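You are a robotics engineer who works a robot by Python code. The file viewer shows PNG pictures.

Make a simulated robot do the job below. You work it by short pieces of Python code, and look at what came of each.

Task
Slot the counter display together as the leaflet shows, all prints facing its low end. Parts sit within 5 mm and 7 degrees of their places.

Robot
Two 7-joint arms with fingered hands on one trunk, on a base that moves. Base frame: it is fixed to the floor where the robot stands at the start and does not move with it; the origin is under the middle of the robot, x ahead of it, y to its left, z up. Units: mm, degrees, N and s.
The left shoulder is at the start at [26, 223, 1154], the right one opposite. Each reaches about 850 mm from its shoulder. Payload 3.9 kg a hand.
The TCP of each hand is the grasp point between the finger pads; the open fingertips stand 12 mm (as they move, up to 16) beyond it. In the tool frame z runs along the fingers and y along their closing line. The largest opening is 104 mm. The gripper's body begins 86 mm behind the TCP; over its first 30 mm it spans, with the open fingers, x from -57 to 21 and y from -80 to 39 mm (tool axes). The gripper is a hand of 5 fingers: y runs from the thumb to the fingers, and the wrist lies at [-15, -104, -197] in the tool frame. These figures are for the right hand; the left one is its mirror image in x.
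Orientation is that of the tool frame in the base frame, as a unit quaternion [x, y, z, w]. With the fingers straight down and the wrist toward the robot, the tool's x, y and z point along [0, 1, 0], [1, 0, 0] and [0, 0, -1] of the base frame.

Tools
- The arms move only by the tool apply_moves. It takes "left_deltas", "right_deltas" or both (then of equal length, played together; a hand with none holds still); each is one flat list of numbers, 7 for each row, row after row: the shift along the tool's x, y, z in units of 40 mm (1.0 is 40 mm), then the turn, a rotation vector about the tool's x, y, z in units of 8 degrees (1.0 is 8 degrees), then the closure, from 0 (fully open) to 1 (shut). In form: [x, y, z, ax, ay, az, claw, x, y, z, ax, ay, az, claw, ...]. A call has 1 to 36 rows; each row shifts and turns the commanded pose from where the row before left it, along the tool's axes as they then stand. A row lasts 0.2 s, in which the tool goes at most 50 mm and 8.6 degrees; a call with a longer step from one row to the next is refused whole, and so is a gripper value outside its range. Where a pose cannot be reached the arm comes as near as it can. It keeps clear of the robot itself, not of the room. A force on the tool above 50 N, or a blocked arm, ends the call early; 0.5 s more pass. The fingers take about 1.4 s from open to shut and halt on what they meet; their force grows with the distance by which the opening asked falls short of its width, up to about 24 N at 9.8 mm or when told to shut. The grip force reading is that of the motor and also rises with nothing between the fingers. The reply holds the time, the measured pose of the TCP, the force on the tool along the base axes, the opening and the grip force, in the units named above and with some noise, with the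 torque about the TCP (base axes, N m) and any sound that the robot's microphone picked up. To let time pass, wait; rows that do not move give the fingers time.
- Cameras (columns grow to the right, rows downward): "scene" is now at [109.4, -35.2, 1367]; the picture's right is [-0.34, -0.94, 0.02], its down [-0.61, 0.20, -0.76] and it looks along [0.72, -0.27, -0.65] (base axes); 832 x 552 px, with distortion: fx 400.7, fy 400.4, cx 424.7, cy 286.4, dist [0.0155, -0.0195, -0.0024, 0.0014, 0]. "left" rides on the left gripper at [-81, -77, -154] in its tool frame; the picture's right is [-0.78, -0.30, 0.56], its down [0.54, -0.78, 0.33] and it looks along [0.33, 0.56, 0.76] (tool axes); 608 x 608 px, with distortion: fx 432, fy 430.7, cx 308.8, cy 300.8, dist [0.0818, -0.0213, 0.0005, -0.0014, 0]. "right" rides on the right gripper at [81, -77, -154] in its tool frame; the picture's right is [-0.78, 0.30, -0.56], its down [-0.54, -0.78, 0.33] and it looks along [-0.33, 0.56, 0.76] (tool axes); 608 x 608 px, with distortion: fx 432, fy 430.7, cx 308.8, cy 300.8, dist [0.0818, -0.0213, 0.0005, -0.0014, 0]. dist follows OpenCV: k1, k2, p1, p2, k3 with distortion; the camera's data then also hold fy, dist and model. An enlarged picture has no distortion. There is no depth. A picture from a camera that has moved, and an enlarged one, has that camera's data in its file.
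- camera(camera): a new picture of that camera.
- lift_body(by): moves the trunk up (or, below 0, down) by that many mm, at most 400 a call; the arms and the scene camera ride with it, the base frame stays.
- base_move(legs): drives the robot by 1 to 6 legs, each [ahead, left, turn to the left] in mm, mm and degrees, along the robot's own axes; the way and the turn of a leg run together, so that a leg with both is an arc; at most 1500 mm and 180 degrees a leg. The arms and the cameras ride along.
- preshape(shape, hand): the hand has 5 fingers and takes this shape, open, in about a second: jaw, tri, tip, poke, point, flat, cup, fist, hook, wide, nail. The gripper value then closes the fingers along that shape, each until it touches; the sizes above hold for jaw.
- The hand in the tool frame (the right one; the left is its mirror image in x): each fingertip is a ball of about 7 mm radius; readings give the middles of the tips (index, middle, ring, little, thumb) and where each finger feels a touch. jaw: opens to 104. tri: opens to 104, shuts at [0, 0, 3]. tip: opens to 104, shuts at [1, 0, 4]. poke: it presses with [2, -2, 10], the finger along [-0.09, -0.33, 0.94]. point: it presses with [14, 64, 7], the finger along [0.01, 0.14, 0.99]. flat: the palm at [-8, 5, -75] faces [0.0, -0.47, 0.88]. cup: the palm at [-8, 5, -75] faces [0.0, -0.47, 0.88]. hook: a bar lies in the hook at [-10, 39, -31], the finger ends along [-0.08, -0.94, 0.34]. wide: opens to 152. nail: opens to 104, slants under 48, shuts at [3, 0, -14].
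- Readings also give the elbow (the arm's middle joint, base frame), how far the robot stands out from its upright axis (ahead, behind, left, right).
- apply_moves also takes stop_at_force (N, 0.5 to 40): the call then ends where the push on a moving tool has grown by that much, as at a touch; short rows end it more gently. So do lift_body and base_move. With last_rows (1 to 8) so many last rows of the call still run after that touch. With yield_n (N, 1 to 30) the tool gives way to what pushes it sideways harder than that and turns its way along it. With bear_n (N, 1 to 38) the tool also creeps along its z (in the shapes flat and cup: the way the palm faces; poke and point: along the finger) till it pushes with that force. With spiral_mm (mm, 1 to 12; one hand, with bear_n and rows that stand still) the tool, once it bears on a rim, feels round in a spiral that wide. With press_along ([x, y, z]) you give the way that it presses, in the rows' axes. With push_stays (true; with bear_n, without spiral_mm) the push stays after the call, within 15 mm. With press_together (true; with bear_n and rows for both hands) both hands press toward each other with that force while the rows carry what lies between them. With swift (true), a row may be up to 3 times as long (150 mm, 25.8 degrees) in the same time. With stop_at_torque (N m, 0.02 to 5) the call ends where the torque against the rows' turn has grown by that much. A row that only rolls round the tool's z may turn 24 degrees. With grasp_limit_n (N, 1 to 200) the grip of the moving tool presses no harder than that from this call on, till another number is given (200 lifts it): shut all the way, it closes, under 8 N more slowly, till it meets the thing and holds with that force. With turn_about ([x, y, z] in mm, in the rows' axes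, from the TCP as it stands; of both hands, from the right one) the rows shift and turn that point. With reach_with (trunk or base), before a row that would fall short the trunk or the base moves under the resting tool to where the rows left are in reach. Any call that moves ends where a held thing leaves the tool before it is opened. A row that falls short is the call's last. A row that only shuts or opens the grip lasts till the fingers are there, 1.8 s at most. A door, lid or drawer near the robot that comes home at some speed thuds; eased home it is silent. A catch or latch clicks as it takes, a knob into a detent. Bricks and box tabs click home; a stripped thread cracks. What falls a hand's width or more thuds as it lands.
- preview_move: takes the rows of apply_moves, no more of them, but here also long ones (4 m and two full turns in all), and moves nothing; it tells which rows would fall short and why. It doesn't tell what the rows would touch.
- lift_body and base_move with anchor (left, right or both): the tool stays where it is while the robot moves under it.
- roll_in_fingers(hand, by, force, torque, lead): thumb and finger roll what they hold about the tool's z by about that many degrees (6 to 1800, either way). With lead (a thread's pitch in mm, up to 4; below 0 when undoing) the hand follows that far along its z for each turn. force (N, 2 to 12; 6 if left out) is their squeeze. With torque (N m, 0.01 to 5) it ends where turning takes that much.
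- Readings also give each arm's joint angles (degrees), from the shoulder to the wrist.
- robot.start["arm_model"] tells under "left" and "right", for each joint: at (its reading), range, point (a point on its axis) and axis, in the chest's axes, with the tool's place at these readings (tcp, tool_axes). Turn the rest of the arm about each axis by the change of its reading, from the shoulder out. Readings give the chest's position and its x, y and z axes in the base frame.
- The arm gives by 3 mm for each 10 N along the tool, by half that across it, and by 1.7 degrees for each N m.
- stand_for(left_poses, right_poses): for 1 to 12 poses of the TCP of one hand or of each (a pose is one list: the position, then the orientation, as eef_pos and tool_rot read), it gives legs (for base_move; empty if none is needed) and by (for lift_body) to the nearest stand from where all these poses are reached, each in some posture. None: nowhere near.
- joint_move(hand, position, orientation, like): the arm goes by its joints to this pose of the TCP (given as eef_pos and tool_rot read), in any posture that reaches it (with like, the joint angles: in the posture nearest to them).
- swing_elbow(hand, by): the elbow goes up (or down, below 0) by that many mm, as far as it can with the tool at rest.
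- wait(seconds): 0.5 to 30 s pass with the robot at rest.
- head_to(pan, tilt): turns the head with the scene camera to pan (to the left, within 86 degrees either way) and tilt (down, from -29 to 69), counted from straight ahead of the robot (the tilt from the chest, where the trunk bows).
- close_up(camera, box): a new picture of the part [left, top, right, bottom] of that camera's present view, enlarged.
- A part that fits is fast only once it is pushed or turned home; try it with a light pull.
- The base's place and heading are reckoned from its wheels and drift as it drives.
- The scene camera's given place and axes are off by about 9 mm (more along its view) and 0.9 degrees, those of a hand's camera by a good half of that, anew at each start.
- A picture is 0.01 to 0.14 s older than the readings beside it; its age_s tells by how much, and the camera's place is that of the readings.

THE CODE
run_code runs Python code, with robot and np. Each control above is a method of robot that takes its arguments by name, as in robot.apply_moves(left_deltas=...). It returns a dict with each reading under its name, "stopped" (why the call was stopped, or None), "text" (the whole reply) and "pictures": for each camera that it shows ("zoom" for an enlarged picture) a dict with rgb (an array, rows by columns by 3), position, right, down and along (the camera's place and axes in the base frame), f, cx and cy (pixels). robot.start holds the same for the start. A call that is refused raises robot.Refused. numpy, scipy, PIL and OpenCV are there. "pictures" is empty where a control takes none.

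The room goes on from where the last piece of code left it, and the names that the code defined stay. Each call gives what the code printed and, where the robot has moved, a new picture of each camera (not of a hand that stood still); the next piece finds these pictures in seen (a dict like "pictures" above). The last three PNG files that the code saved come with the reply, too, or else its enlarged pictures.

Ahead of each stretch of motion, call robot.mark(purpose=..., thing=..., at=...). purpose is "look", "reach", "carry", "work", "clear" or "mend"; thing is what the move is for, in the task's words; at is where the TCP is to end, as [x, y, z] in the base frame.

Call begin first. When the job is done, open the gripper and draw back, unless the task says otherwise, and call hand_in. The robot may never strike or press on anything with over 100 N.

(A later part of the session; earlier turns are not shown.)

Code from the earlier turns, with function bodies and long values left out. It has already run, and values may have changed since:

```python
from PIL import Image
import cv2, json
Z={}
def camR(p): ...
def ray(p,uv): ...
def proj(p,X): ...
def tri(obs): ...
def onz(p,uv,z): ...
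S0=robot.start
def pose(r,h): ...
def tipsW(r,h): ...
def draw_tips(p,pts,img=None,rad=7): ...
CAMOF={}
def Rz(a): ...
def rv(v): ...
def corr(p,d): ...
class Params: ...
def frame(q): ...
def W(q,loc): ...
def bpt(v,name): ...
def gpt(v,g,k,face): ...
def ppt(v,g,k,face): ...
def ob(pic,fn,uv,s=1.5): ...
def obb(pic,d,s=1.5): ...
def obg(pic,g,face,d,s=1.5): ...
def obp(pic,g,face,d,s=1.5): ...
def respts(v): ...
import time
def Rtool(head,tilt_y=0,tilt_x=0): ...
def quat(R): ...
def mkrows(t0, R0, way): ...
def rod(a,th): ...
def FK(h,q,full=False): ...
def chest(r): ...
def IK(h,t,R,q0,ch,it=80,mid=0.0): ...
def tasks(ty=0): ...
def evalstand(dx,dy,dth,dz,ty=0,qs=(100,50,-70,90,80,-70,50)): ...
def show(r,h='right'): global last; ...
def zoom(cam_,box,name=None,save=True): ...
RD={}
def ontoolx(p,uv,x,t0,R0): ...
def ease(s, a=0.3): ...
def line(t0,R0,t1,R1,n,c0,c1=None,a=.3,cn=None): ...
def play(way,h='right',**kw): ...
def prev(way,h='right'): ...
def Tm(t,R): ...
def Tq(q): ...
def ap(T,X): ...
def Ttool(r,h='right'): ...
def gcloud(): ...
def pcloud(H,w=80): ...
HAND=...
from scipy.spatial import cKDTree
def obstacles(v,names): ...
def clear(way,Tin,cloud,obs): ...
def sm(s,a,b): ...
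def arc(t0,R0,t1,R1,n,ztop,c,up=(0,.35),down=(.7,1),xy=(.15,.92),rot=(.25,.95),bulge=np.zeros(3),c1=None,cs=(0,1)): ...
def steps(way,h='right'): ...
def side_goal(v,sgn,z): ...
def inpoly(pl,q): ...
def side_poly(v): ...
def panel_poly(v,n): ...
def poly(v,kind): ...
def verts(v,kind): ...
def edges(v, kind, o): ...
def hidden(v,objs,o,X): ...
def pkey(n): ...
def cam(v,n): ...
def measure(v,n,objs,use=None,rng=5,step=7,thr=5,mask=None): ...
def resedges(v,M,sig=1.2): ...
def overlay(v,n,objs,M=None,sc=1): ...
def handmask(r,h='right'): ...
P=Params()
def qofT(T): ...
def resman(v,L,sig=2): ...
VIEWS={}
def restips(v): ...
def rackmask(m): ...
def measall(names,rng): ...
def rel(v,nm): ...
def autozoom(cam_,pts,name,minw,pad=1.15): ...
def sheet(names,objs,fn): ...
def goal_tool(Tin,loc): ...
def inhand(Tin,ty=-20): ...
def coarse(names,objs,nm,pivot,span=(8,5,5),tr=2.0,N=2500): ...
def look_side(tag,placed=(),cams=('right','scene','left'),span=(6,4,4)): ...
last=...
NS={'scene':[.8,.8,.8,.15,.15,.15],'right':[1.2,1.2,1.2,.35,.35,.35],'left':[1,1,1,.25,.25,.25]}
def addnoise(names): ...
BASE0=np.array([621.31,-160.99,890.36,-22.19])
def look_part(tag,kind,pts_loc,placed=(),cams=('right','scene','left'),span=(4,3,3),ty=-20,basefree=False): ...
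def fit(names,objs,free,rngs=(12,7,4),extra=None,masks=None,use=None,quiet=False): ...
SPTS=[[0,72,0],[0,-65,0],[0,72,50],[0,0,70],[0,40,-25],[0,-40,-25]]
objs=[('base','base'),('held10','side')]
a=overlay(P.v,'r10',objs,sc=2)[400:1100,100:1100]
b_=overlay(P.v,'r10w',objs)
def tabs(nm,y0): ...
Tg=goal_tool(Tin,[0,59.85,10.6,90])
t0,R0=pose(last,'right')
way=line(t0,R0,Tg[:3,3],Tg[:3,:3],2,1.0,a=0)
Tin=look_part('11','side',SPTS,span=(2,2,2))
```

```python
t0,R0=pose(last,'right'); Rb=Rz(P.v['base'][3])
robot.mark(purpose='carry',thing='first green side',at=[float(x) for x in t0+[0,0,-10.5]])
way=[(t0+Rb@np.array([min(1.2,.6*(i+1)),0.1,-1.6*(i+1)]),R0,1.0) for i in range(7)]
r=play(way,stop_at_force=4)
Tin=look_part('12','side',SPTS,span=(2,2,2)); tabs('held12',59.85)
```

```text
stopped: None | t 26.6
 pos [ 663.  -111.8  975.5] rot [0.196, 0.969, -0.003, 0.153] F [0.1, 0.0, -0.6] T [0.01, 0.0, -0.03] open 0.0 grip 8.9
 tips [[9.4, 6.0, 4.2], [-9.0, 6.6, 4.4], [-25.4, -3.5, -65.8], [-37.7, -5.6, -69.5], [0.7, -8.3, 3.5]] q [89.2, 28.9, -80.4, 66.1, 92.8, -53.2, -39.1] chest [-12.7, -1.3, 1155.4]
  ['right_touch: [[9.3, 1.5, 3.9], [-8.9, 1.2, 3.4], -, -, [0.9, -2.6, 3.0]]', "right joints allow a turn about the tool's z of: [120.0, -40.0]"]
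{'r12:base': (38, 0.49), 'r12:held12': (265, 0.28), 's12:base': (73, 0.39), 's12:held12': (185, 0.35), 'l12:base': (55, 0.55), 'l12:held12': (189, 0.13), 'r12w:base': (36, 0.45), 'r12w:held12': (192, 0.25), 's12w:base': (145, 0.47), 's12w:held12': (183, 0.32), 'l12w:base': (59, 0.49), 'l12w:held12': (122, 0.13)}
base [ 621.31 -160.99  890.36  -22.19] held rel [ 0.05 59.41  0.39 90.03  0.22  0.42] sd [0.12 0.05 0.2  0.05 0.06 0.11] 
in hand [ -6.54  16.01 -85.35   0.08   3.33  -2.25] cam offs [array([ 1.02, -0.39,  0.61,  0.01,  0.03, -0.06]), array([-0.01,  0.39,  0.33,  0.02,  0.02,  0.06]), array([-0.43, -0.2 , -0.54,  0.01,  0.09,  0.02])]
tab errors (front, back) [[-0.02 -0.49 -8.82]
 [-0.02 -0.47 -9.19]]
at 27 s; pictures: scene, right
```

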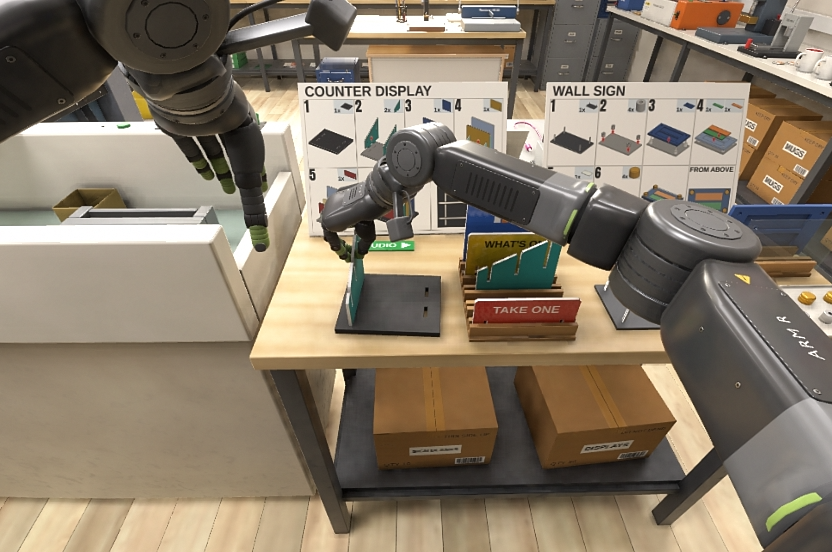

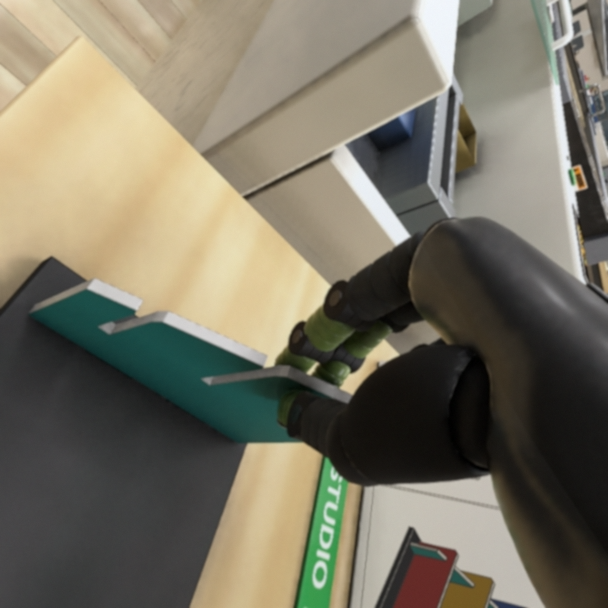

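```python
t0,R0=pose(last,'right')
robot.mark(purpose='work',thing='first green side',at=[float(x) for x in t0+[0,0,-1]])
way=[(t0+np.array([0,0,-.8*(i+1)]),R0,1.0) for i in range(4)]
r=play(way,stop_at_force=3.5)
Tin=look_part('13','side',SPTS,span=(2,2,2)); tabs('held13',59.85)
```

```text
stopped: stopped in row 4 (right hand): the force on the tool changed by as much as was asked; the commanded pose now lies on the row's line, as far along as the tool got | t 28.0
 pos [ 662.7 -111.7  975.1] rot [0.196, 0.969, -0.003, 0.153] F [0.1, -0.3, 0.9] T [-0.01, -0.03, 0.02] open 0.0 grip 8.1
 tips [[9.4, 6.0, 4.2], [-9.0, 6.6, 4.4], [-25.4, -3.5, -65.8], [-37.7, -5.6, -69.5], [0.7, -8.3, 3.5]] q [89.1, 28.9, -80.3, 66.1, 92.7, -53.2, -39.1] chest [-12.9, -1.2, 1155.3]
  ['right_touch: [[8.7, 1.3, 4.0], [-9.5, 1.9, 4.8], -, -, [1.5, -3.3, 3.1]]', "right joints allow a turn about the tool's z of: [120.0, -40.0]", "stopped in row 4 (right hand): the force on the tool changed by as much as was asked; the commanded pose now lies on the row's line, as far along as the tool got"]
{'r13:base': (38, 0.5), 'r13:held13': (262, 0.26), 's13:base': (74, 0.36), 's13:held13': (184, 0.31), 'l13:base': (55, 0.49), 'l13:held13': (187, 0.13), 'r13w:base': (36, 0.42), 'r13w:held13': (191, 0.24), 's13w:base': (146, 0.48), 's13w:held13': (182, 0.31), 'l13w:base': (58, 0.46), 'l13w:held13': (122, 0.17)}
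base [ 621.31 -160.99  890.36  -22.19] held rel [ 0.05 59.41  0.17 90.05  0.22  0.21] sd [0.12 0.05 0.2  0.05 0.06 0.11] 
in hand [ -6.5   15.71 -85.17   0.1    3.33  -2.45] cam offs [array([ 1.04, -0.39,  0.68,  0.  ,  0.03, -0.05]), array([-0.1 ,  0.37,  0.38,  0.02,  0.03,  0.08]), array([-0.54, -0.21, -0.61,  0.01,  0.09,  0.03])]
tab errors (front, back) [[ 0.01 -0.49 -9.14]
 [ 0.01 -0.45 -9.32]]
at 28 s; pictures: scene
```

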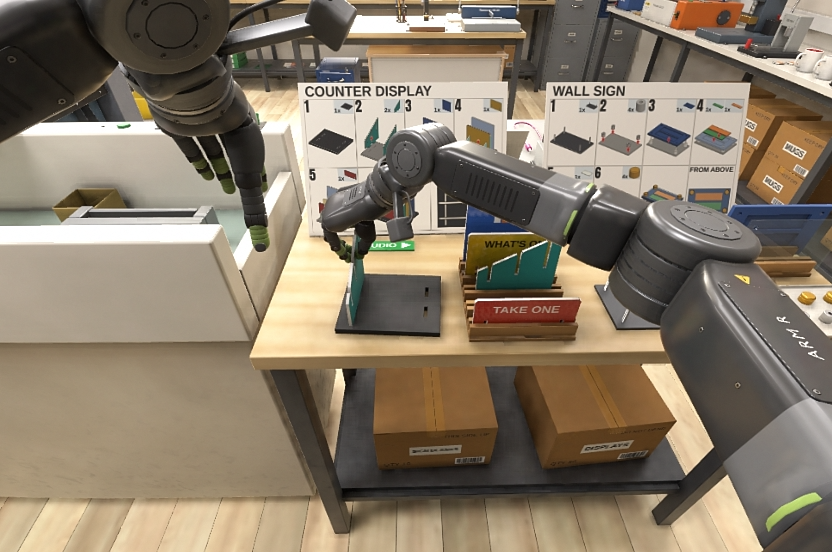

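```python
P.add('sideL',P.v['held13'],[3,3,1,2,4,1])
def cloud(v,kind,st=5):
    pl=poly(v,kind); Y,Zz=np.meshgrid(np.arange(pl[:,0].min(),pl[:,0].max()+.1,st),np.arange(pl[:,1].min(),pl[:,1].max()+.1,st)); q=np.c_[Y.ravel(),Zz.ravel()]
    q=np.vstack([q[inpoly(pl,q)]]+[np.linspace(pl[i],pl[(i+1)%len(pl)],int(np.linalg.norm(pl[i]-pl[(i+1)%len(pl)])/3)+2) for i in range(len(pl))])
    return np.c_[np.zeros(len(q)),q]
def obstacles(v,objs): return np.vstack([ap(Tq(v[n]),cloud(v,k)) for n,k in objs])
HANDO=HAND.copy(); HANDO[:8,1]+=np.array([9,7,4,0]*2); HANDO[8:11,1]-=[10,8,5]
def clear(way,Tin,cl,obs,H=HAND):
    tr=cKDTree(obs); out=[]
    for t,R,c in way:
        T=Tm(t,R); a=tr.query(ap(T@Tin,cl))[0].min() if cl is not None else 0; b_=tr.query(ap(T,H))[0].min(); out.append((int(a),int(b_)))
    return out
v=P.v
g=W(v['g2'],[0.9,-21,83]); Rg=Rtool(v['g2'][3],-20)
t0,R0=pose(last,'right')
way=[(t0,R0,.8)]+arc(t0,R0,g+[0,0,42],Rg,19,1060,.8,up=(0,.3),down=(.7,1),xy=(.17,.93),rot=(.18,.88),bulge=Rz(-18)@np.array([-25,10,0]))
print(steps(way),clear(way,None,None,obstacles(v,[('sideL','side'),('g2','side'),('red','red'),('yel','yel'),('blue','blue')]),HANDO))
prev(way)
```

```text
(np.float64(30.427886211679617), np.float64(8.09142856267096)) [(0, 18), (0, 18), (0, 20), (0, 33), (0, 50), (0, 61), (0, 65), (0, 72), (0, 83), (0, 101), (0, 106), (0, 86), (0, 74), (0, 69), (0, 65), (0, 57), (0, 47), (0, 37), (0, 31), (0, 29)]
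every row is in reach
right fingertips at the last pose, as now bent (base frame): [[563.0, -379.0, 1017.0], [559.0, -395.0, 1023.0], [551.0, -383.0, 1094.0], [546.0, -392.0, 1102.0], [547.0, -381.0, 1020.0]]
at 28 s; pictures: scene
```

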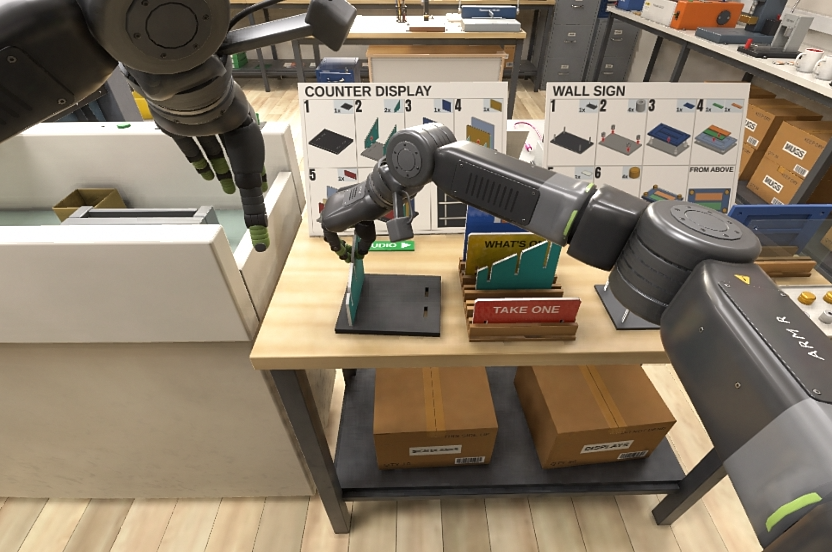

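```python
robot.mark(purpose='clear',thing='first green side',at=[float(x) for x in t0+[0,0,45]])
r=play([(t0,R0,.8)]+line(t0,R0,t0+[0,0,45],R0,3,.8))
t0,R0=pose(last,'right')
robot.mark(purpose='reach',thing='second green side',at=[float(x) for x in g])
way=arc(t0,R0,g,Rg,21,1058,.8,up=(0,.2),down=(.58,1),xy=(.0,.76),rot=(.0,.72),bulge=Rz(-18)@np.array([-25,10,0]))
print(steps(way),clear(way,None,None,obstacles(v,[('sideL','side'),('g2','side'),('red','red'),('yel','yel'),('blue','blue')]),HANDO))
assert steps(way)[1]<8.6 and min(c[1] for c in clear(way,None,None,obstacles(v,[('sideL','side'),('g2','side'),('red','red'),('yel','yel'),('blue','blue')]),HANDO))>=13
r=play(way)
```

```text
stopped: None | t 30.6
 pos [ 660.9 -111.8 1020.2] rot [0.196, 0.969, -0.003, 0.153] F [0.1, -0.2, -0.4] T [0.0, 0.01, -0.06] open 18.0 grip 0.2
 tips [[7.8, 18.1, 3.9], [-8.7, 18.2, 4.2], [-24.9, -7.1, -56.5], [-37.4, -8.0, -62.2], [-0.4, -17.5, 3.9]] q [92.7, 28.3, -78.3, 65.1, 93.6, -57.9, -38.6] chest [-12.6, -1.2, 1155.3]
  ["right joints allow a turn about the tool's z of: [110.0, -40.0]"]
(np.float64(27.517366516355317), np.float64(7.117460309756854)) [(0, 37), (0, 45), (0, 57), (0, 69), (0, 79), (0, 94), (0, 113), (0, 95), (0, 79), (0, 71), (0, 67), (0, 65), (0, 61), (0, 53), (0, 42), (0, 32), (0, 23), (0, 19), (0, 18), (0, 18), (0, 18)]
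stopped: None | t 35.3
 pos [ 556.8 -382.5  983.2] rot [0.798, 0.578, -0.137, 0.103] F [-3.9, 1.9, 4.4] T [-0.11, -0.21, 0.02] open 18.0 grip 0.0
 tips [[7.8, 18.1, 3.9], [-9.2, 15.2, 3.2], [-24.9, -7.1, -56.5], [-37.4, -8.0, -62.2], [-0.4, -17.5, 3.9]] q [99.0, 54.9, -95.4, 95.6, 52.0, -84.6, 54.2] chest [-14.5, -0.9, 1159.6]
  ['right_touch: [-, [-7.0, 40.7, -11.3], -, -, -]', "right joints allow a turn about the tool's z of: [120.0, -120.0]"]
at 35 s; pictures: scene, right
```

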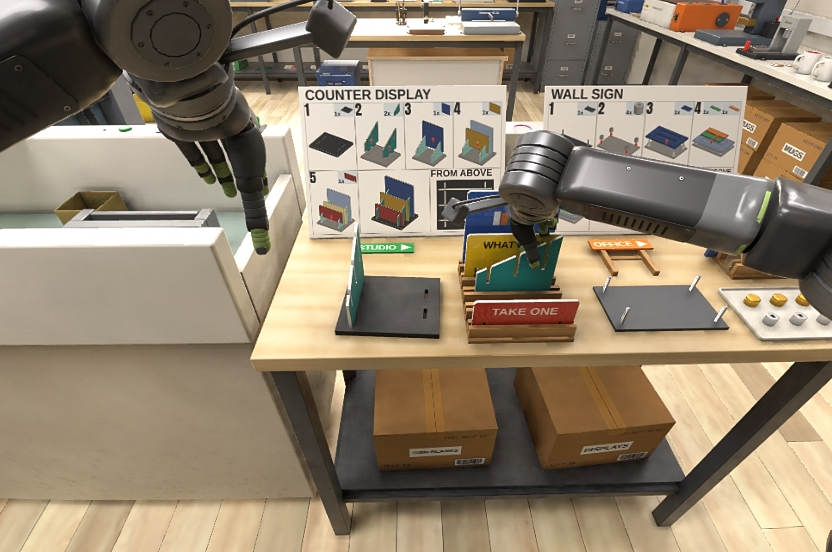

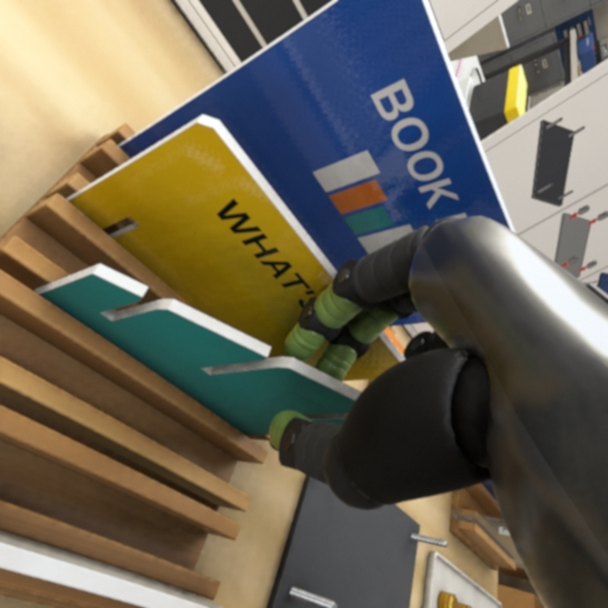

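```python
t0,R0=pose(last,'right'); print(g)
t1=t0+Rz(-18.3)@np.array([-1.2,0,1.0])
r=play([(t1,R0,1.0)]*6,grasp_limit_n=9)
zoom('right',[60,200,400,540],'r14_grip');
```

```text
[ 555.22 -382.86  981.72]
stopped: None | t 37.1
 pos [ 556.2 -383.1  982.5] rot [0.797, 0.579, -0.139, 0.099] F [0.2, 0.2, 0.0] T [-0.01, -0.05, 0.02] open 1.0 grip 9.3
 tips [[9.7, 6.7, 3.3], [-7.1, 6.5, 3.1], [-25.0, -7.5, -60.5], [-35.4, -8.4, -66.7], [0.2, -8.6, 3.1]] q [99.1, 55.0, -95.3, 95.7, 52.3, -84.8, 54.1] chest [-13.3, -2.7, 1159.7]
  ['left_mean force: [0.15, -0.15, 0.06]', 'right_mean force: [0.05, 0.19, 0.0]', 'right_touch: [[9.9, 1.1, 4.4], [-7.6, 0.9, 3.3], -, -, [-0.6, -3.8, 3.2]]', "right joints allow a turn about the tool's z of: [120.0, -130.0]"]
at 37 s; pictures: scene, right, r14_grip.png
```

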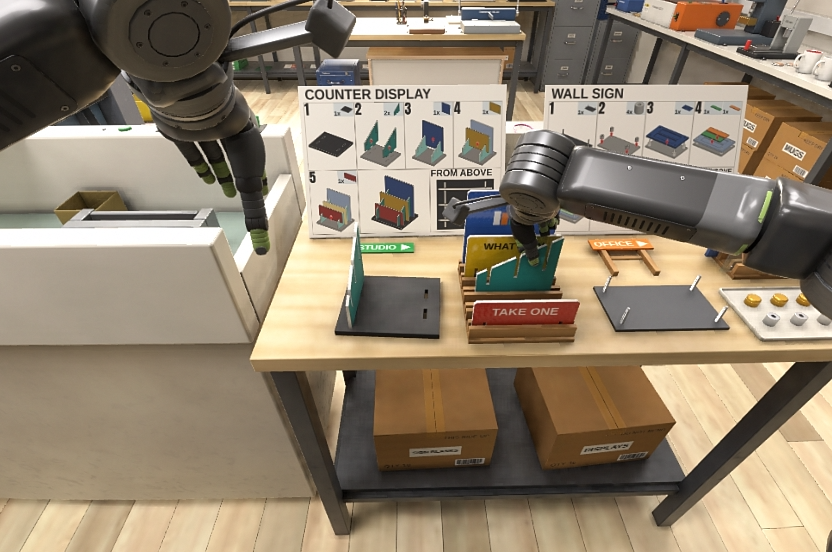

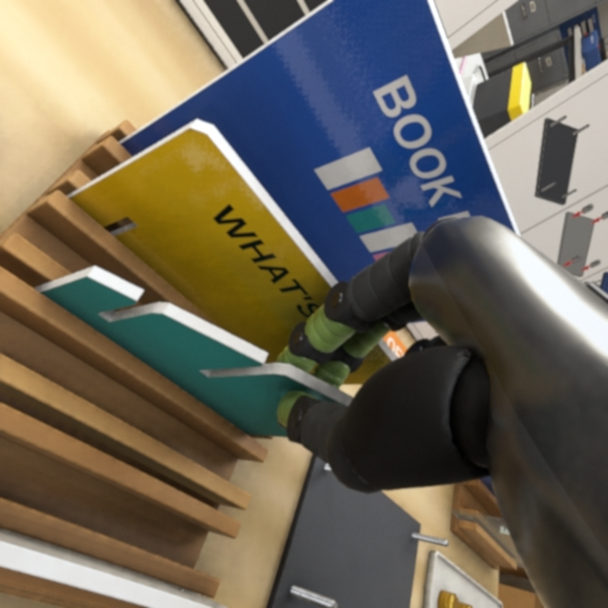

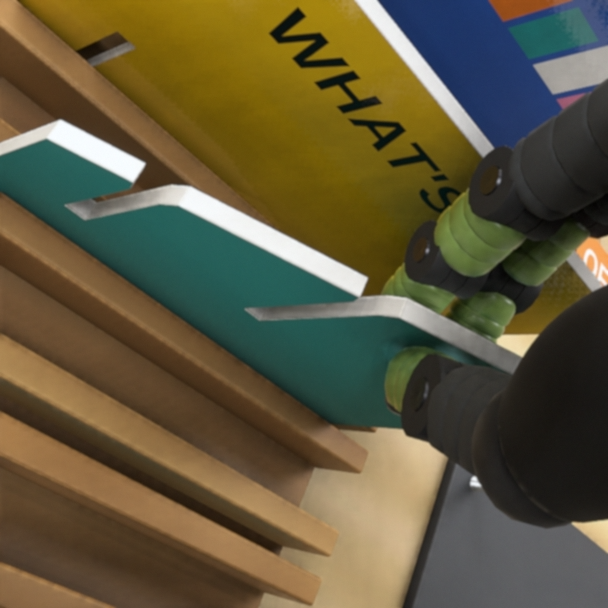

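```python
v=P.v
TinA=np.linalg.inv(Ttool(last))@Tq(v['g2']); print(inhand(TinA),inhand(Tin))
qa=(inhand(TinA)+inhand(Tin))/2
Tin=np.linalg.inv(Tm([0,0,0],Rtool(0,-20)))@Tq(qa)
Tg=goal_tool(Tin,[0,-59.85,17,90])
t0,R0=pose(last,'right')
way=arc(t0,R0,Tg[:3,3],Tg[:3,:3],21,t0[2]+80,1.0,up=(0,.33),down=(.62,1),xy=(.17,.9),rot=(.28,.94),bulge=Rz(-18)@np.array([-30,18,0]))
obs=obstacles(v,[('sideL','side'),('red','red'),('yel','yel'),('blue','blue')])
cl=clear(way,Tin,cloud(v,'side'),obs); print(steps(way),cl)
assert min(c[0] for c in cl)>=24 and steps(way)[1]<8.6
robot.mark(purpose='carry',thing='second green side',at=[float(x) for x in Tg[:3,3]-[0,0,17]])
r=play(way)
Tin=look_part('15','side',SPTS,placed=[('sideL','side')],span=(6,4,4)); tabs('held15',-59.85)
```

```text
[ -1.35  20.37 -83.92  -0.3   -0.3   -0.38] [ -6.5   15.71 -85.17   0.1    3.33  -2.45]
(np.float64(18.37677156312527), np.float64(7.750704339638703)) [(39, 24), (39, 25), (40, 31), (41, 41), (43, 54), (48, 66), (52, 73), (54, 76), (46, 80), (44, 83), (45, 84), (38, 84), (30, 87), (24, 90), (30, 88), (41, 81), (54, 75), (63, 70), (66, 68), (67, 68), (67, 67)]
stopped: None | t 41.8
 pos [ 618.5 -221.7  989.4] rot [0.196, 0.967, -0.02, 0.161] F [-0.7, -0.2, -1.1] T [0.01, 0.0, -0.01] open 0.0 grip 9.1
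 tips [[8.9, 6.0, 4.9], [-9.3, 6.1, 3.4], [-24.7, -4.1, -65.6], [-37.0, -4.7, -71.7], [0.2, -8.6, 3.1]] q [91.4, 46.7, -81.7, 79.6, 97.4, -55.5, -43.3] chest [-12.4, -2.3, 1153.6]
  ['right_touch: [[9.0, 1.2, 3.9], [-9.1, 1.4, 3.6], -, -, [0.1, -4.3, 3.5]]', "right joints allow a turn about the tool's z of: [210.0, -90.0]"]
{'r15:base': (50, 0.94), 'r15:held15': (299, 0.14), 's15:base': (85, 0.39), 's15:held15': (203, 0.33), 's15:sideL': (31, 0.11), 'l15:base': (57, 0.58), 'l15:sideL': (237, 0.18), 'r15w:base': (74, 0.66), 'r15w:held15': (204, 0.22), 'r15w:sideL': (204, 0.27), 's15w:base': (114, 0.43), 's15w:held15': (190, 0.35), 's15w:sideL': (158, 0.36), 'l15w:base': (69, 0.37), 'l15w:sideL': (202, 0.14)}
base [ 621.31 -160.99  890.36  -22.19] held rel [  3.65 -63.67  12.12  89.21   3.07  -1.84] sd [0.13 0.06 0.22 0.05 0.06 0.12] 
in hand [ -8.66  14.53 -87.11  -0.4    4.46  -3.23] cam offs [array([-2.09,  1.25,  3.79,  0.11,  0.09,  0.04]), array([ 0.67,  0.7 ,  1.11,  0.05, -0.04,  0.09]), array([-0.61, -2.05, -0.53, -0.2 ,  0.1 ,  0.1 ])]
sideL [ 1.82 60.01 -1.03 90.03 -0.12 -0.05]
tab errors (front, back) [[ 3.96 -4.02  1.94]
 [ 3.93 -4.63  3.54]]
at 42 s; pictures: scene, right
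```

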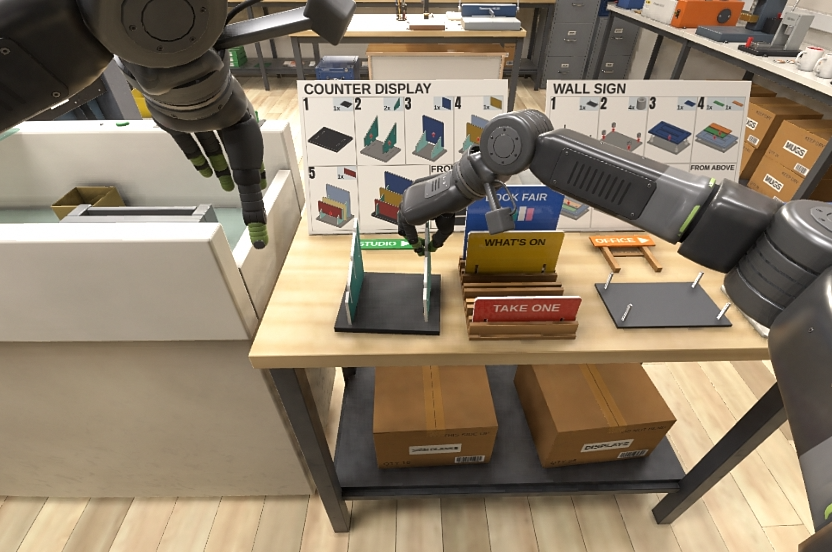

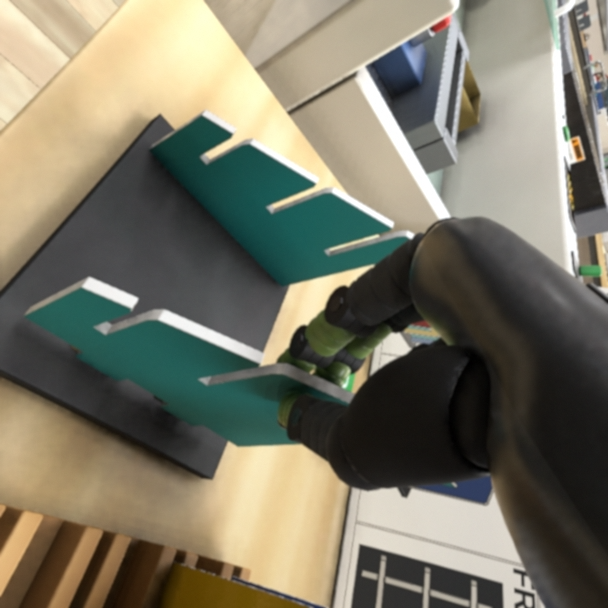

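View /workdir/runs/start0/ov15.png

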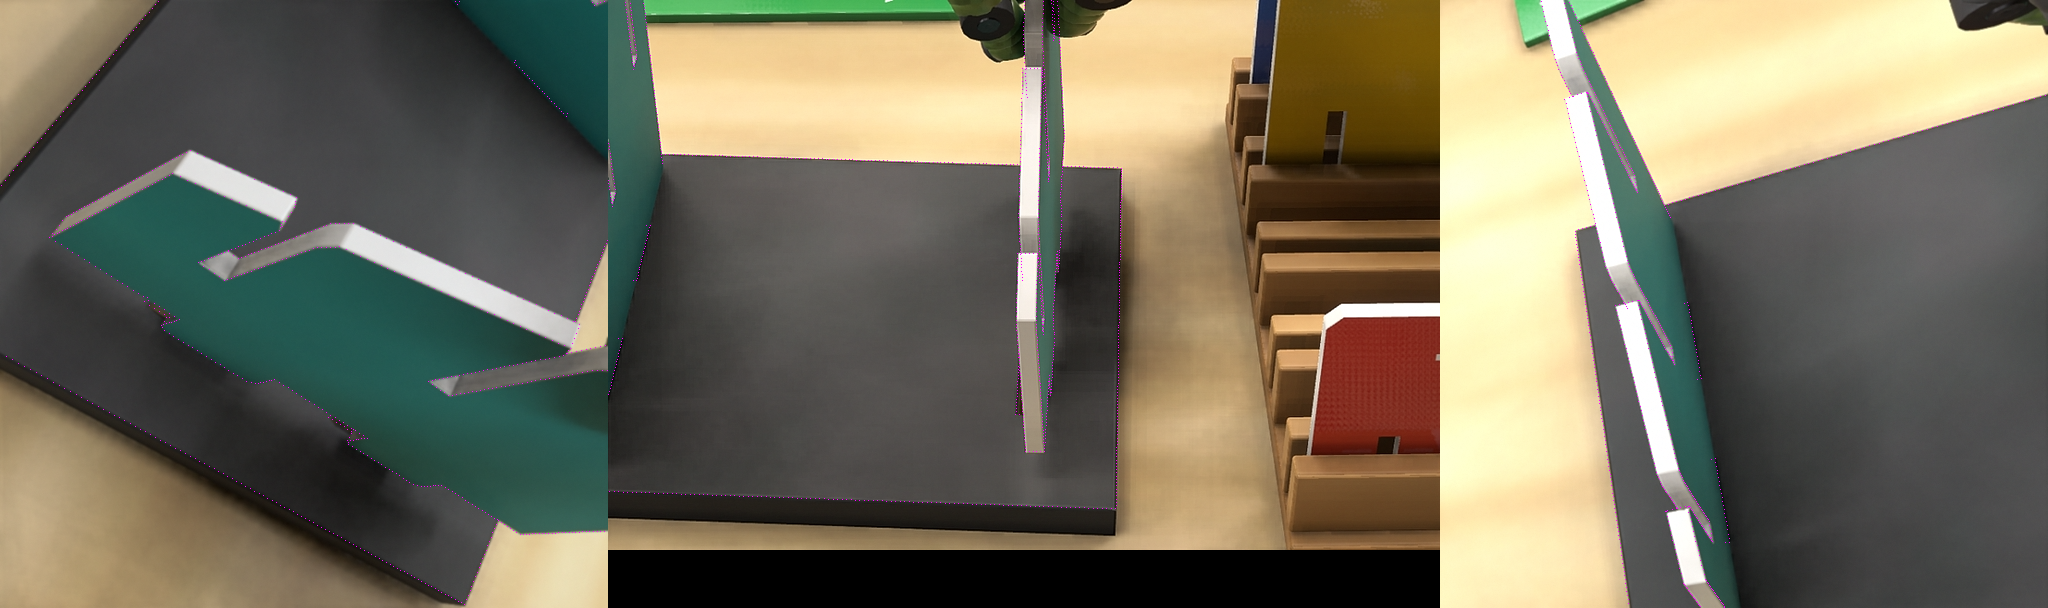

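```python
for k in list(P.v):
    if k.startswith('n_'): P.pr[k]=(np.zeros(6),np.array(NS[k.split('_')[1]],float))
for tag in ('11','13'):
    for c_ in 'rsl':
        for w in('','w'): n=c_+tag+w; VIEWS[n]=([('base','base'),('held'+tag,'side')],None,handmask(RD[n]))
for c_ in 'rsl':
    for w in('','w'): n=c_+'15'+w; VIEWS[n]=([('base','base'),('held15','side'),('sideL','side')],None,handmask(RD[n]))
P.add('base',P.v['base'],[5,5,5,2])
def seated(v,names): return np.concatenate([[rel(v,n)[2]/.05,rel(v,n)[5]/.05,rel(v,n)[0]/.4] for n in names])
fr=['c_scene','c_right','c_left','base','bd','th','sd','g1','g2','red','yel','blue','held4','held11','held13','held15','sideL']+sorted({pkey(n) for n in VIEWS})
t=time.time()
M=measall(VIEWS,4)
P.solve(lambda v:np.r_[resedges(v,M,1.5),restips(v),seated(v,['sideL'])],free=fr,nfev=6)
print(time.time()-t,P.cost)
for k in fr: print(k,P.v[k])
for n in('held13','held15','sideL'): print(n,rel(P.v,n))
```

```text
Traceback (most recent call last):
  File "code8", line 23, in f
    v=un(x); r=fun(v)
               ~~~^^^
  File "code44", line 14, in <lambda>
    P.solve(lambda v:np.r_[resedges(v,M,1.5),restips(v),seated(v,['sideL'])],free=fr,nfev=6)
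                                             ~~~~~~~^^^
  File "code25", line 23, in restips
    def restips(v): return np.concatenate([(proj(cam(v,pic),fn(v))[0]-uv)/s for pic,fn,uv,s in TIPS])
                                                            ~~^^^
  File "code16", line 10, in <lambda>
    ob('s1_hand',lambda v:t1[0],(290,296),5);ob('s1_hand',lambda v:t1[4],(426,486),5);ob('s1_hand',lambda v:t1[2],(438,190),5);ob('s1_hand',lambda v:t1[3],(480,158),5)
                                                                   ~~^^^
IndexError: index 4 is out of bounds for axis 0 with size 3
at 42 s; pictures: none, as the robot has not moved
```

```python
def mk(X): X=np.array(X); return lambda v:X
T1=tipsW(RD['s1_hand'],'right');T2=tipsW(RD['r2_tips'],'right');TR=tipsW(S0,'right');TL=tipsW(S0,'left')
TIPS=[(p,mk(X),np.array(uv,float),s) for p,X,uv,s in [('s_rhand',TR[0],(281,331),4),('s_rhand',TR[4],(570,486),6),('s_rhand',TR[2],(351,311),4),('s_lhand',TL[4],(520,477),4),('s_lhand',TL[2],(438,335),4),('s_lhand',TL[3],(386,302),4),
('full0_right',TR[0],(333,277),4),('full0_right',TR[4],(252,547),7),('full0_left',TL[0],(280,279),4),('full0_left',TL[4],(354,543),7),
('s1_hand',T1[0],(290,296),5),('s1_hand',T1[4],(426,486),5),('s1_hand',T1[2],(438,190),5),('s1_hand',T1[3],(480,158),5),('r2_tips',T2[0],(343,237),3),('r2_tips',T2[1],(406,274),3),('r2_tips',T2[4],(317,418),6)]]
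t=time.time()
P.solve(lambda v:np.r_[resedges(v,M,1.5),restips(v),seated(v,['sideL'])],free=fr,nfev=6)
print(time.time()-t,P.cost)
for k in fr: print(k,P.v[k])
for n in('held13','held15','sideL'): print(n,rel(P.v,n))
```

```text
25.124241828918457 570.5146780454244
c_scene [ 1.42 -5.37 10.92 -0.58 -0.33  0.6 ]
c_right [ 0.84 -2.55  4.58 -0.15 -0.25  0.16]
c_left [ 3.14 -1.52 -0.33  0.21  0.18 -0.21]
base [ 620.56 -160.41  890.99  -22.12]
bd [143.22 169.44   9.8   59.94  24.94  25.06   6.06]
th [4.96]
sd [ 65.01  48.93 118.91  45.04   5.66  27.12  40.91  54.62   1.37   4.06  25.02  23.75   9.48   1.65]
g1 [ 522.97 -349.79  898.94  -18.22   -0.21   -0.06]
g2 [ 560.97 -362.34  898.94  -18.2    -0.2    -0.03]
red [ 485.06 -337.12  890.97  -18.3    -0.18    0.05]
yel [ 599.01 -374.81  889.7   -18.26   -0.09    0.05]
blue [ 638.35 -388.7   891.37  -18.65   -0.44   -0.19]
held4 [ 646.11 -107.82  926.57   63.16    2.01   -2.77]
held11 [ 641.94 -104.63  901.17   68.17    0.13    0.16]
held13 [ 643.03 -105.38  891.15   67.99    0.18    0.21]
held15 [ 599.56 -220.59  903.58   67.11    3.01   -1.83]
sideL [ 644.38 -105.47  890.94   67.98   -0.23   -0.03]
n_left_0.0 [-0.02  0.35  0.31  0.07  0.01 -0.07]
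n_left_15.2 [ 0.71  0.7   0.26  0.11 -0.05 -0.06]
n_left_24.9 [ 0.24  0.31 -0.1   0.07  0.03 -0.05]
n_left_28.0 [-0.14  0.23 -0.01  0.06  0.07 -0.04]
n_left_41.8 [-0.2  -1.87 -0.47 -0.16  0.06  0.08]
n_right_0.0 [ 0.07  0.98 -0.17 -0.15 -0.14  0.  ]
n_right_15.2 [ 0.54 -0.78 -1.05  0.04 -0.04  0.13]
n_right_24.9 [ 0.38 -1.33  0.17 -0.01 -0.01  0.02]
n_right_28.0 [ 1.06 -0.9  -0.18 -0.02 -0.01 -0.03]
n_right_41.8 [-1.94  0.34  2.39  0.03  0.06  0.08]
n_right_5.3 [ 0.04  0.41 -0.31 -0.03 -0.15  0.  ]
n_right_7.1 [ 0.09  0.58 -0.44 -0.06 -0.06  0.02]
n_scene_0.0 [-0.29 -0.4  -0.24 -0.04  0.04 -0.01]
n_scene_15.2 [ 0.23 -0.37 -0.59 -0.03 -0.01 -0.03]
n_scene_24.9 [-0.02  0.22  0.2   0.01  0.03  0.03]
n_scene_28.0 [-0.22  0.12  0.04 -0.    0.04  0.04]
n_scene_41.8 [ 0.77  0.33  0.94  0.01 -0.05  0.09]
n_scene_7.1 [-0.1  -0.03 -0.34 -0.    0.03 -0.02]
held13 [ 0.09 59.44  0.16 90.11  0.18  0.21]
held15 [  3.21 -63.65  12.58  89.23   3.01  -1.83]
sideL [ 1.38 59.87 -0.05 90.11 -0.23 -0.03]
at 42 s; pictures: none, as the robot has not moved
```

```python
Tin=np.linalg.inv(Ttool(last))@Tq(P.v['held15'])
P.add('sideL',P.v['sideL'],[3,3,1,2,4,1])
Tg=goal_tool(Tin,[0.5,-59.95,11.5,90])
t0,R0=pose(last,'right')
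way=line(t0,R0,Tg[:3,3],Tg[:3,:3],3,1.0); print(Tg[:3,3],steps(way))
r=play(way)
Tin=look_part('16','side',SPTS,placed=[('sideL','side')],span=(3,3,3)); tabs('held16',-59.95)
```

```text
[ 618.24 -222.22  987.91] (np.float64(0.7595003781909069), np.float64(1.7144363229810933))
stopped: None | t 42.7
 pos [ 619.  -223.5  989.3] rot [0.193, 0.97, 0.008, 0.149] F [-1.1, 0.1, 0.2] T [0.01, -0.06, 0.01] open 0.0 grip 9.0
 tips [[8.9, 6.0, 4.9], [-9.3, 6.1, 3.4], [-24.7, -4.1, -65.6], [-37.0, -4.7, -71.7], [0.2, -8.6, 3.1]] q [89.3, 47.0, -80.3, 77.5, 101.9, -54.9, -47.6] chest [-12.4, -1.3, 1157.5]
  ['right_touch: [[8.9, 1.4, 3.9], [-8.5, 1.4, 3.5], -, -, [0.9, -4.6, 2.8]]', "right joints allow a turn about the tool's z of: [220.0, -80.0]"]
{'r16:base': (78, 0.85), 'r16:held16': (296, 0.19), 's16:base': (80, 0.28), 's16:held16': (206, 0.53), 's16:sideL': (30, 0.11), 'l16:base': (57, 0.11), 'l16:sideL': (236, 0.19), 'r16w:base': (90, 0.47), 'r16w:held16': (212, 0.24), 'r16w:sideL': (209, 0.28), 's16w:base': (114, 0.25), 's16w:held16': (193, 0.46), 's16w:sideL': (157, 0.27), 'l16w:base': (69, 0.15), 'l16w:sideL': (201, 0.21)}
base [ 620.56 -160.41  890.99  -22.12] held rel [  1.28 -60.95  11.76  90.24   0.36   0.13] sd [0.12 0.06 0.19 0.05 0.06 0.11] 
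in hand [ -8.15  15.98 -87.27  -0.26   4.54  -3.23] cam offs [array([-0.85,  0.03,  1.78, -0.01, -0.  ,  0.09]), array([ 0.17,  0.69,  0.97,  0.04, -0.  ,  0.08]), array([-0.61, -1.19, -0.15, -0.09,  0.12,  0.03])]
sideL [ 1.71 60.01 -0.74 90.08 -0.15 -0.07]
tab errors (front, back) [[ 1.26 -1.16  2.41]
 [ 1.26 -0.95  2.3 ]]
at 43 s; pictures: scene
```

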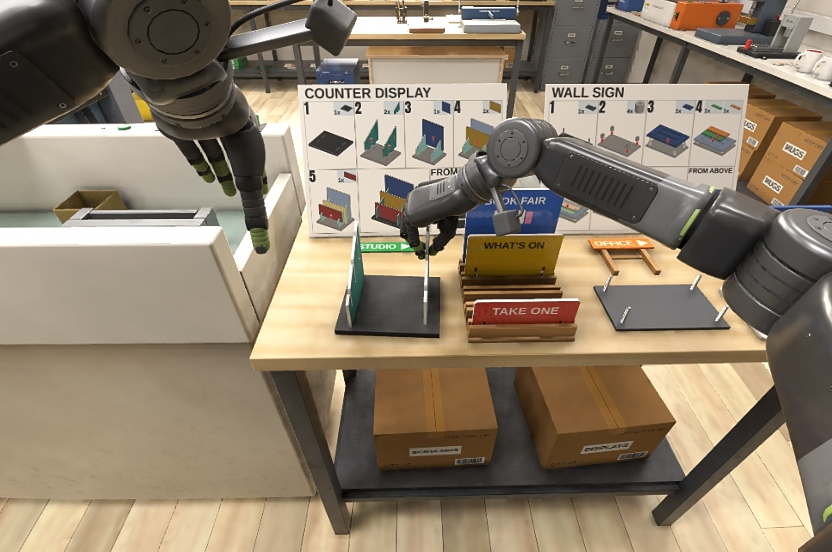

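```python
Tg=goal_tool(Tin,[0.7,-59.85,10.5,90])
t0,R0=pose(last,'right')
way=line(t0,R0,Tg[:3,3],Tg[:3,:3],2,1.0,a=0); print(Tg[:3,3],steps(way))
r=play(way)
Tin=look_part('17','side',SPTS,placed=[('sideL','side')],span=(2,2,2)); tabs('held17',-59.95)
```

```text
[ 618.47 -222.78  988.1 ] (np.float64(0.7479344185329011), np.float64(0.22528083128886467))
stopped: None | t 43.4
 pos [ 618.3 -222.7  987.6] rot [0.192, 0.97, 0.007, 0.149] F [0.2, 0.1, -0.1] T [-0.01, -0.01, 0.02] open 0.0 grip 8.8
 tips [[8.9, 6.0, 4.9], [-9.3, 6.1, 3.4], [-24.7, -4.1, -65.6], [-37.0, -4.7, -71.7], [0.2, -8.6, 3.1]] q [89.2, 47.1, -80.3, 77.9, 101.6, -54.7, -47.3] chest [-12.4, -1.2, 1157.5]
  ['right_touch: [[8.7, 1.6, 4.1], [-9.3, 1.5, 2.8], -, -, [-0.2, -4.8, 2.3]]', "right joints allow a turn about the tool's z of: [210.0, -90.0]"]
{'r17:base': (76, 0.75), 'r17:held17': (299, 0.15), 's17:base': (90, 0.38), 's17:held17': (203, 0.54), 's17:sideL': (25, 0.08), 'l17:base': (57, 0.13), 'l17:sideL': (237, 0.18), 'r17w:base': (91, 0.55), 'r17w:held17': (212, 0.22), 'r17w:sideL': (206, 0.28), 's17w:base': (121, 0.27), 's17w:held17': (195, 0.52), 's17w:sideL': (156, 0.28), 'l17w:base': (69, 0.15), 'l17w:sideL': (199, 0.16)}
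base [ 620.56 -160.41  890.99  -22.12] held rel [  0.13 -60.22  10.98  90.26   0.34  -0.03] sd [0.12 0.06 0.19 0.05 0.06 0.11] 
in hand [ -7.61  16.28 -86.39  -0.32   4.38  -3.36] cam offs [array([-0.72,  0.92,  1.49,  0.05,  0.08,  0.1 ]), array([0.19, 0.23, 0.43, 0.01, 0.  , 0.06]), array([-0.48, -1.26, -0.14, -0.1 ,  0.12,  0.04])]
sideL [ 1.73 59.99 -0.57 90.06 -0.18 -0.15]
tab errors (front, back) [[ 0.13 -0.44  1.57]
 [ 0.13 -0.21  1.59]]
at 43 s; pictures: scene
```

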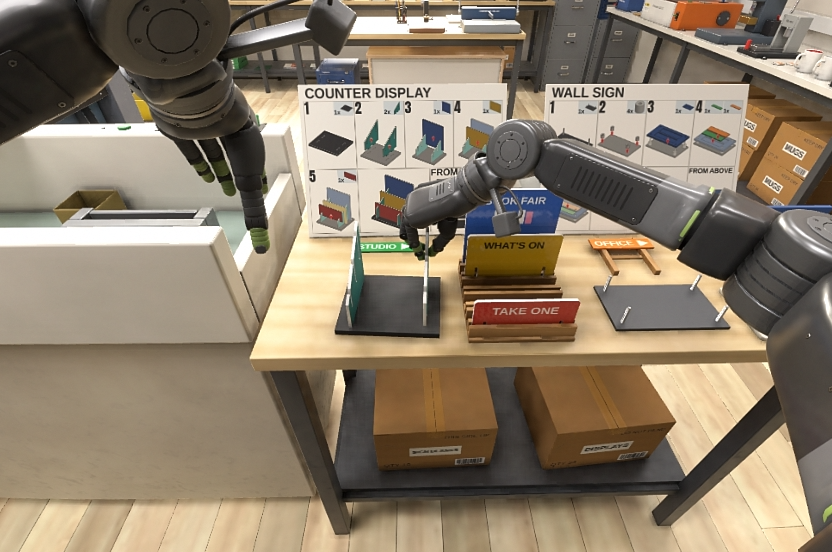

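```python
t0,R0=pose(last,'right'); Rb=Rz(P.v['base'][3])
robot.mark(purpose='carry',thing='second green side',at=[float(x) for x in t0+[0,0,-11.5]])
dz=[.8,2,3.8,5.8,7.8,9.6,11,12.2,13.3,14.3,15.2]
way=[(t0+Rb@np.array([0.2,0.45,-z]),R0,1.0) for z in dz]
r=play(way,stop_at_force=3.5)
Tin=look_part('18','side',SPTS,placed=[('sideL','side')],span=(2,2,2)); tabs('held18',-59.95)
```

```text
stopped: stopped in row 11 (right hand): the force on the tool changed by as much as was asked; the commanded pose now lies on the row's line, as far along as the tool got | t 46.3
 pos [ 618.1 -222.1  974.6] rot [0.193, 0.97, 0.009, 0.15] F [-0.4, -0.2, 2.1] T [-0.01, 0.02, -0.01] open 0.0 grip 9.2
 tips [[8.9, 6.0, 4.9], [-9.3, 6.1, 3.4], [-24.7, -4.1, -65.6], [-37.0, -4.7, -71.7], [0.2, -8.6, 3.1]] q [87.6, 47.1, -80.1, 77.8, 101.1, -53.4, -47.8] chest [-12.8, -1.0, 1157.5]
  ['right_touch: [[9.4, 1.1, 4.3], [-8.1, 0.6, 3.2], -, -, [-0.4, -4.0, 2.5]]', "right joints allow a turn about the tool's z of: [210.0, -90.0]", "stopped in row 11 (right hand): the force on the tool changed by as much as was asked; the commanded pose now lies on the row's line, as far along as the tool got"]
{'r18:base': (61, 0.57), 'r18:held18': (219, 0.18), 's18:base': (91, 0.39), 's18:held18': (169, 0.68), 's18:sideL': (22, 0.26), 'l18:base': (58, 0.2), 'l18:sideL': (244, 0.24), 'r18w:base': (85, 0.44), 'r18w:held18': (155, 0.24), 'r18w:sideL': (205, 0.27), 's18w:base': (119, 0.31), 's18w:held18': (170, 0.57), 's18w:sideL': (161, 0.29), 'l18w:base': (69, 0.24), 'l18w:sideL': (205, 0.3)}
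base [ 620.56 -160.41  890.99  -22.12] held rel [  1.34 -59.31  -1.72  90.34   0.32   0.18] sd [0.13 0.08 0.27 0.06 0.09 0.14] 
in hand [ -7.57  14.77 -85.97  -0.18   4.64  -3.08] cam offs [array([-0.62,  2.24,  2.68,  0.41,  0.12, -0.19]), array([ 1.02, -0.44,  0.08,  0.  , -0.05, -0.08]), array([-0.29, -1.38, -0.02, -0.13,  0.09, -0.13])]
sideL [ 1.67 59.85 -0.78 89.92 -0.03 -0.12]
tab errors (front, back) [[  1.31   0.45 -11.04]
 [  1.31   0.74 -11.19]]
at 46 s; pictures: scene, right
```

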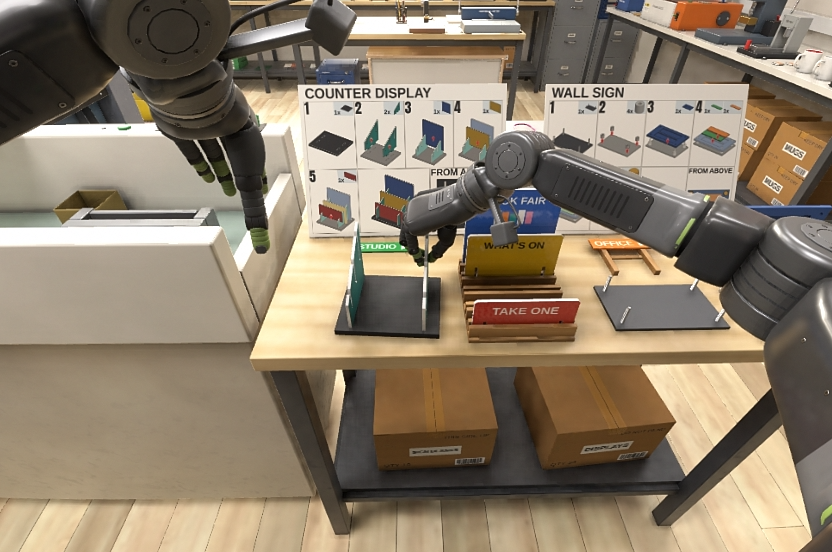

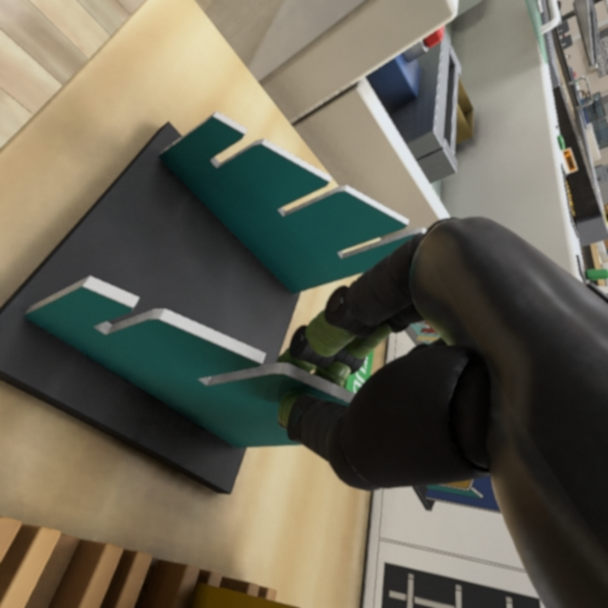

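```python
p=zoom('scene',[370,180,509,272],'s18_hand',save=False)
c=cam(P.v,'s18_hand'); t0,R0=pose(last,'right'); img=cv2.resize(p['rgb'],None,fx=1.5,fy=1.5,interpolation=cv2.INTER_CUBIC)
for y in(0,20,30,40,50):
    for z in range(-120,11,10):
        u=(proj(c,t0+R0@np.array([-9,y,z]))[0]+.5)*1.5-.5; cv2.circle(img,(int(u[0]),int(u[1])),2,(255,0,255) if y!=40 else (0,255,255),-1)
        if y==50 and z%20==0: cv2.putText(img,str(z),(int(u[0])-45,int(u[1])),0,.5,(255,0,0),1)
Image.fromarray(img).save('hand_profile.png')
```

```text
at 46 s; pictures: hand_profile.png
```

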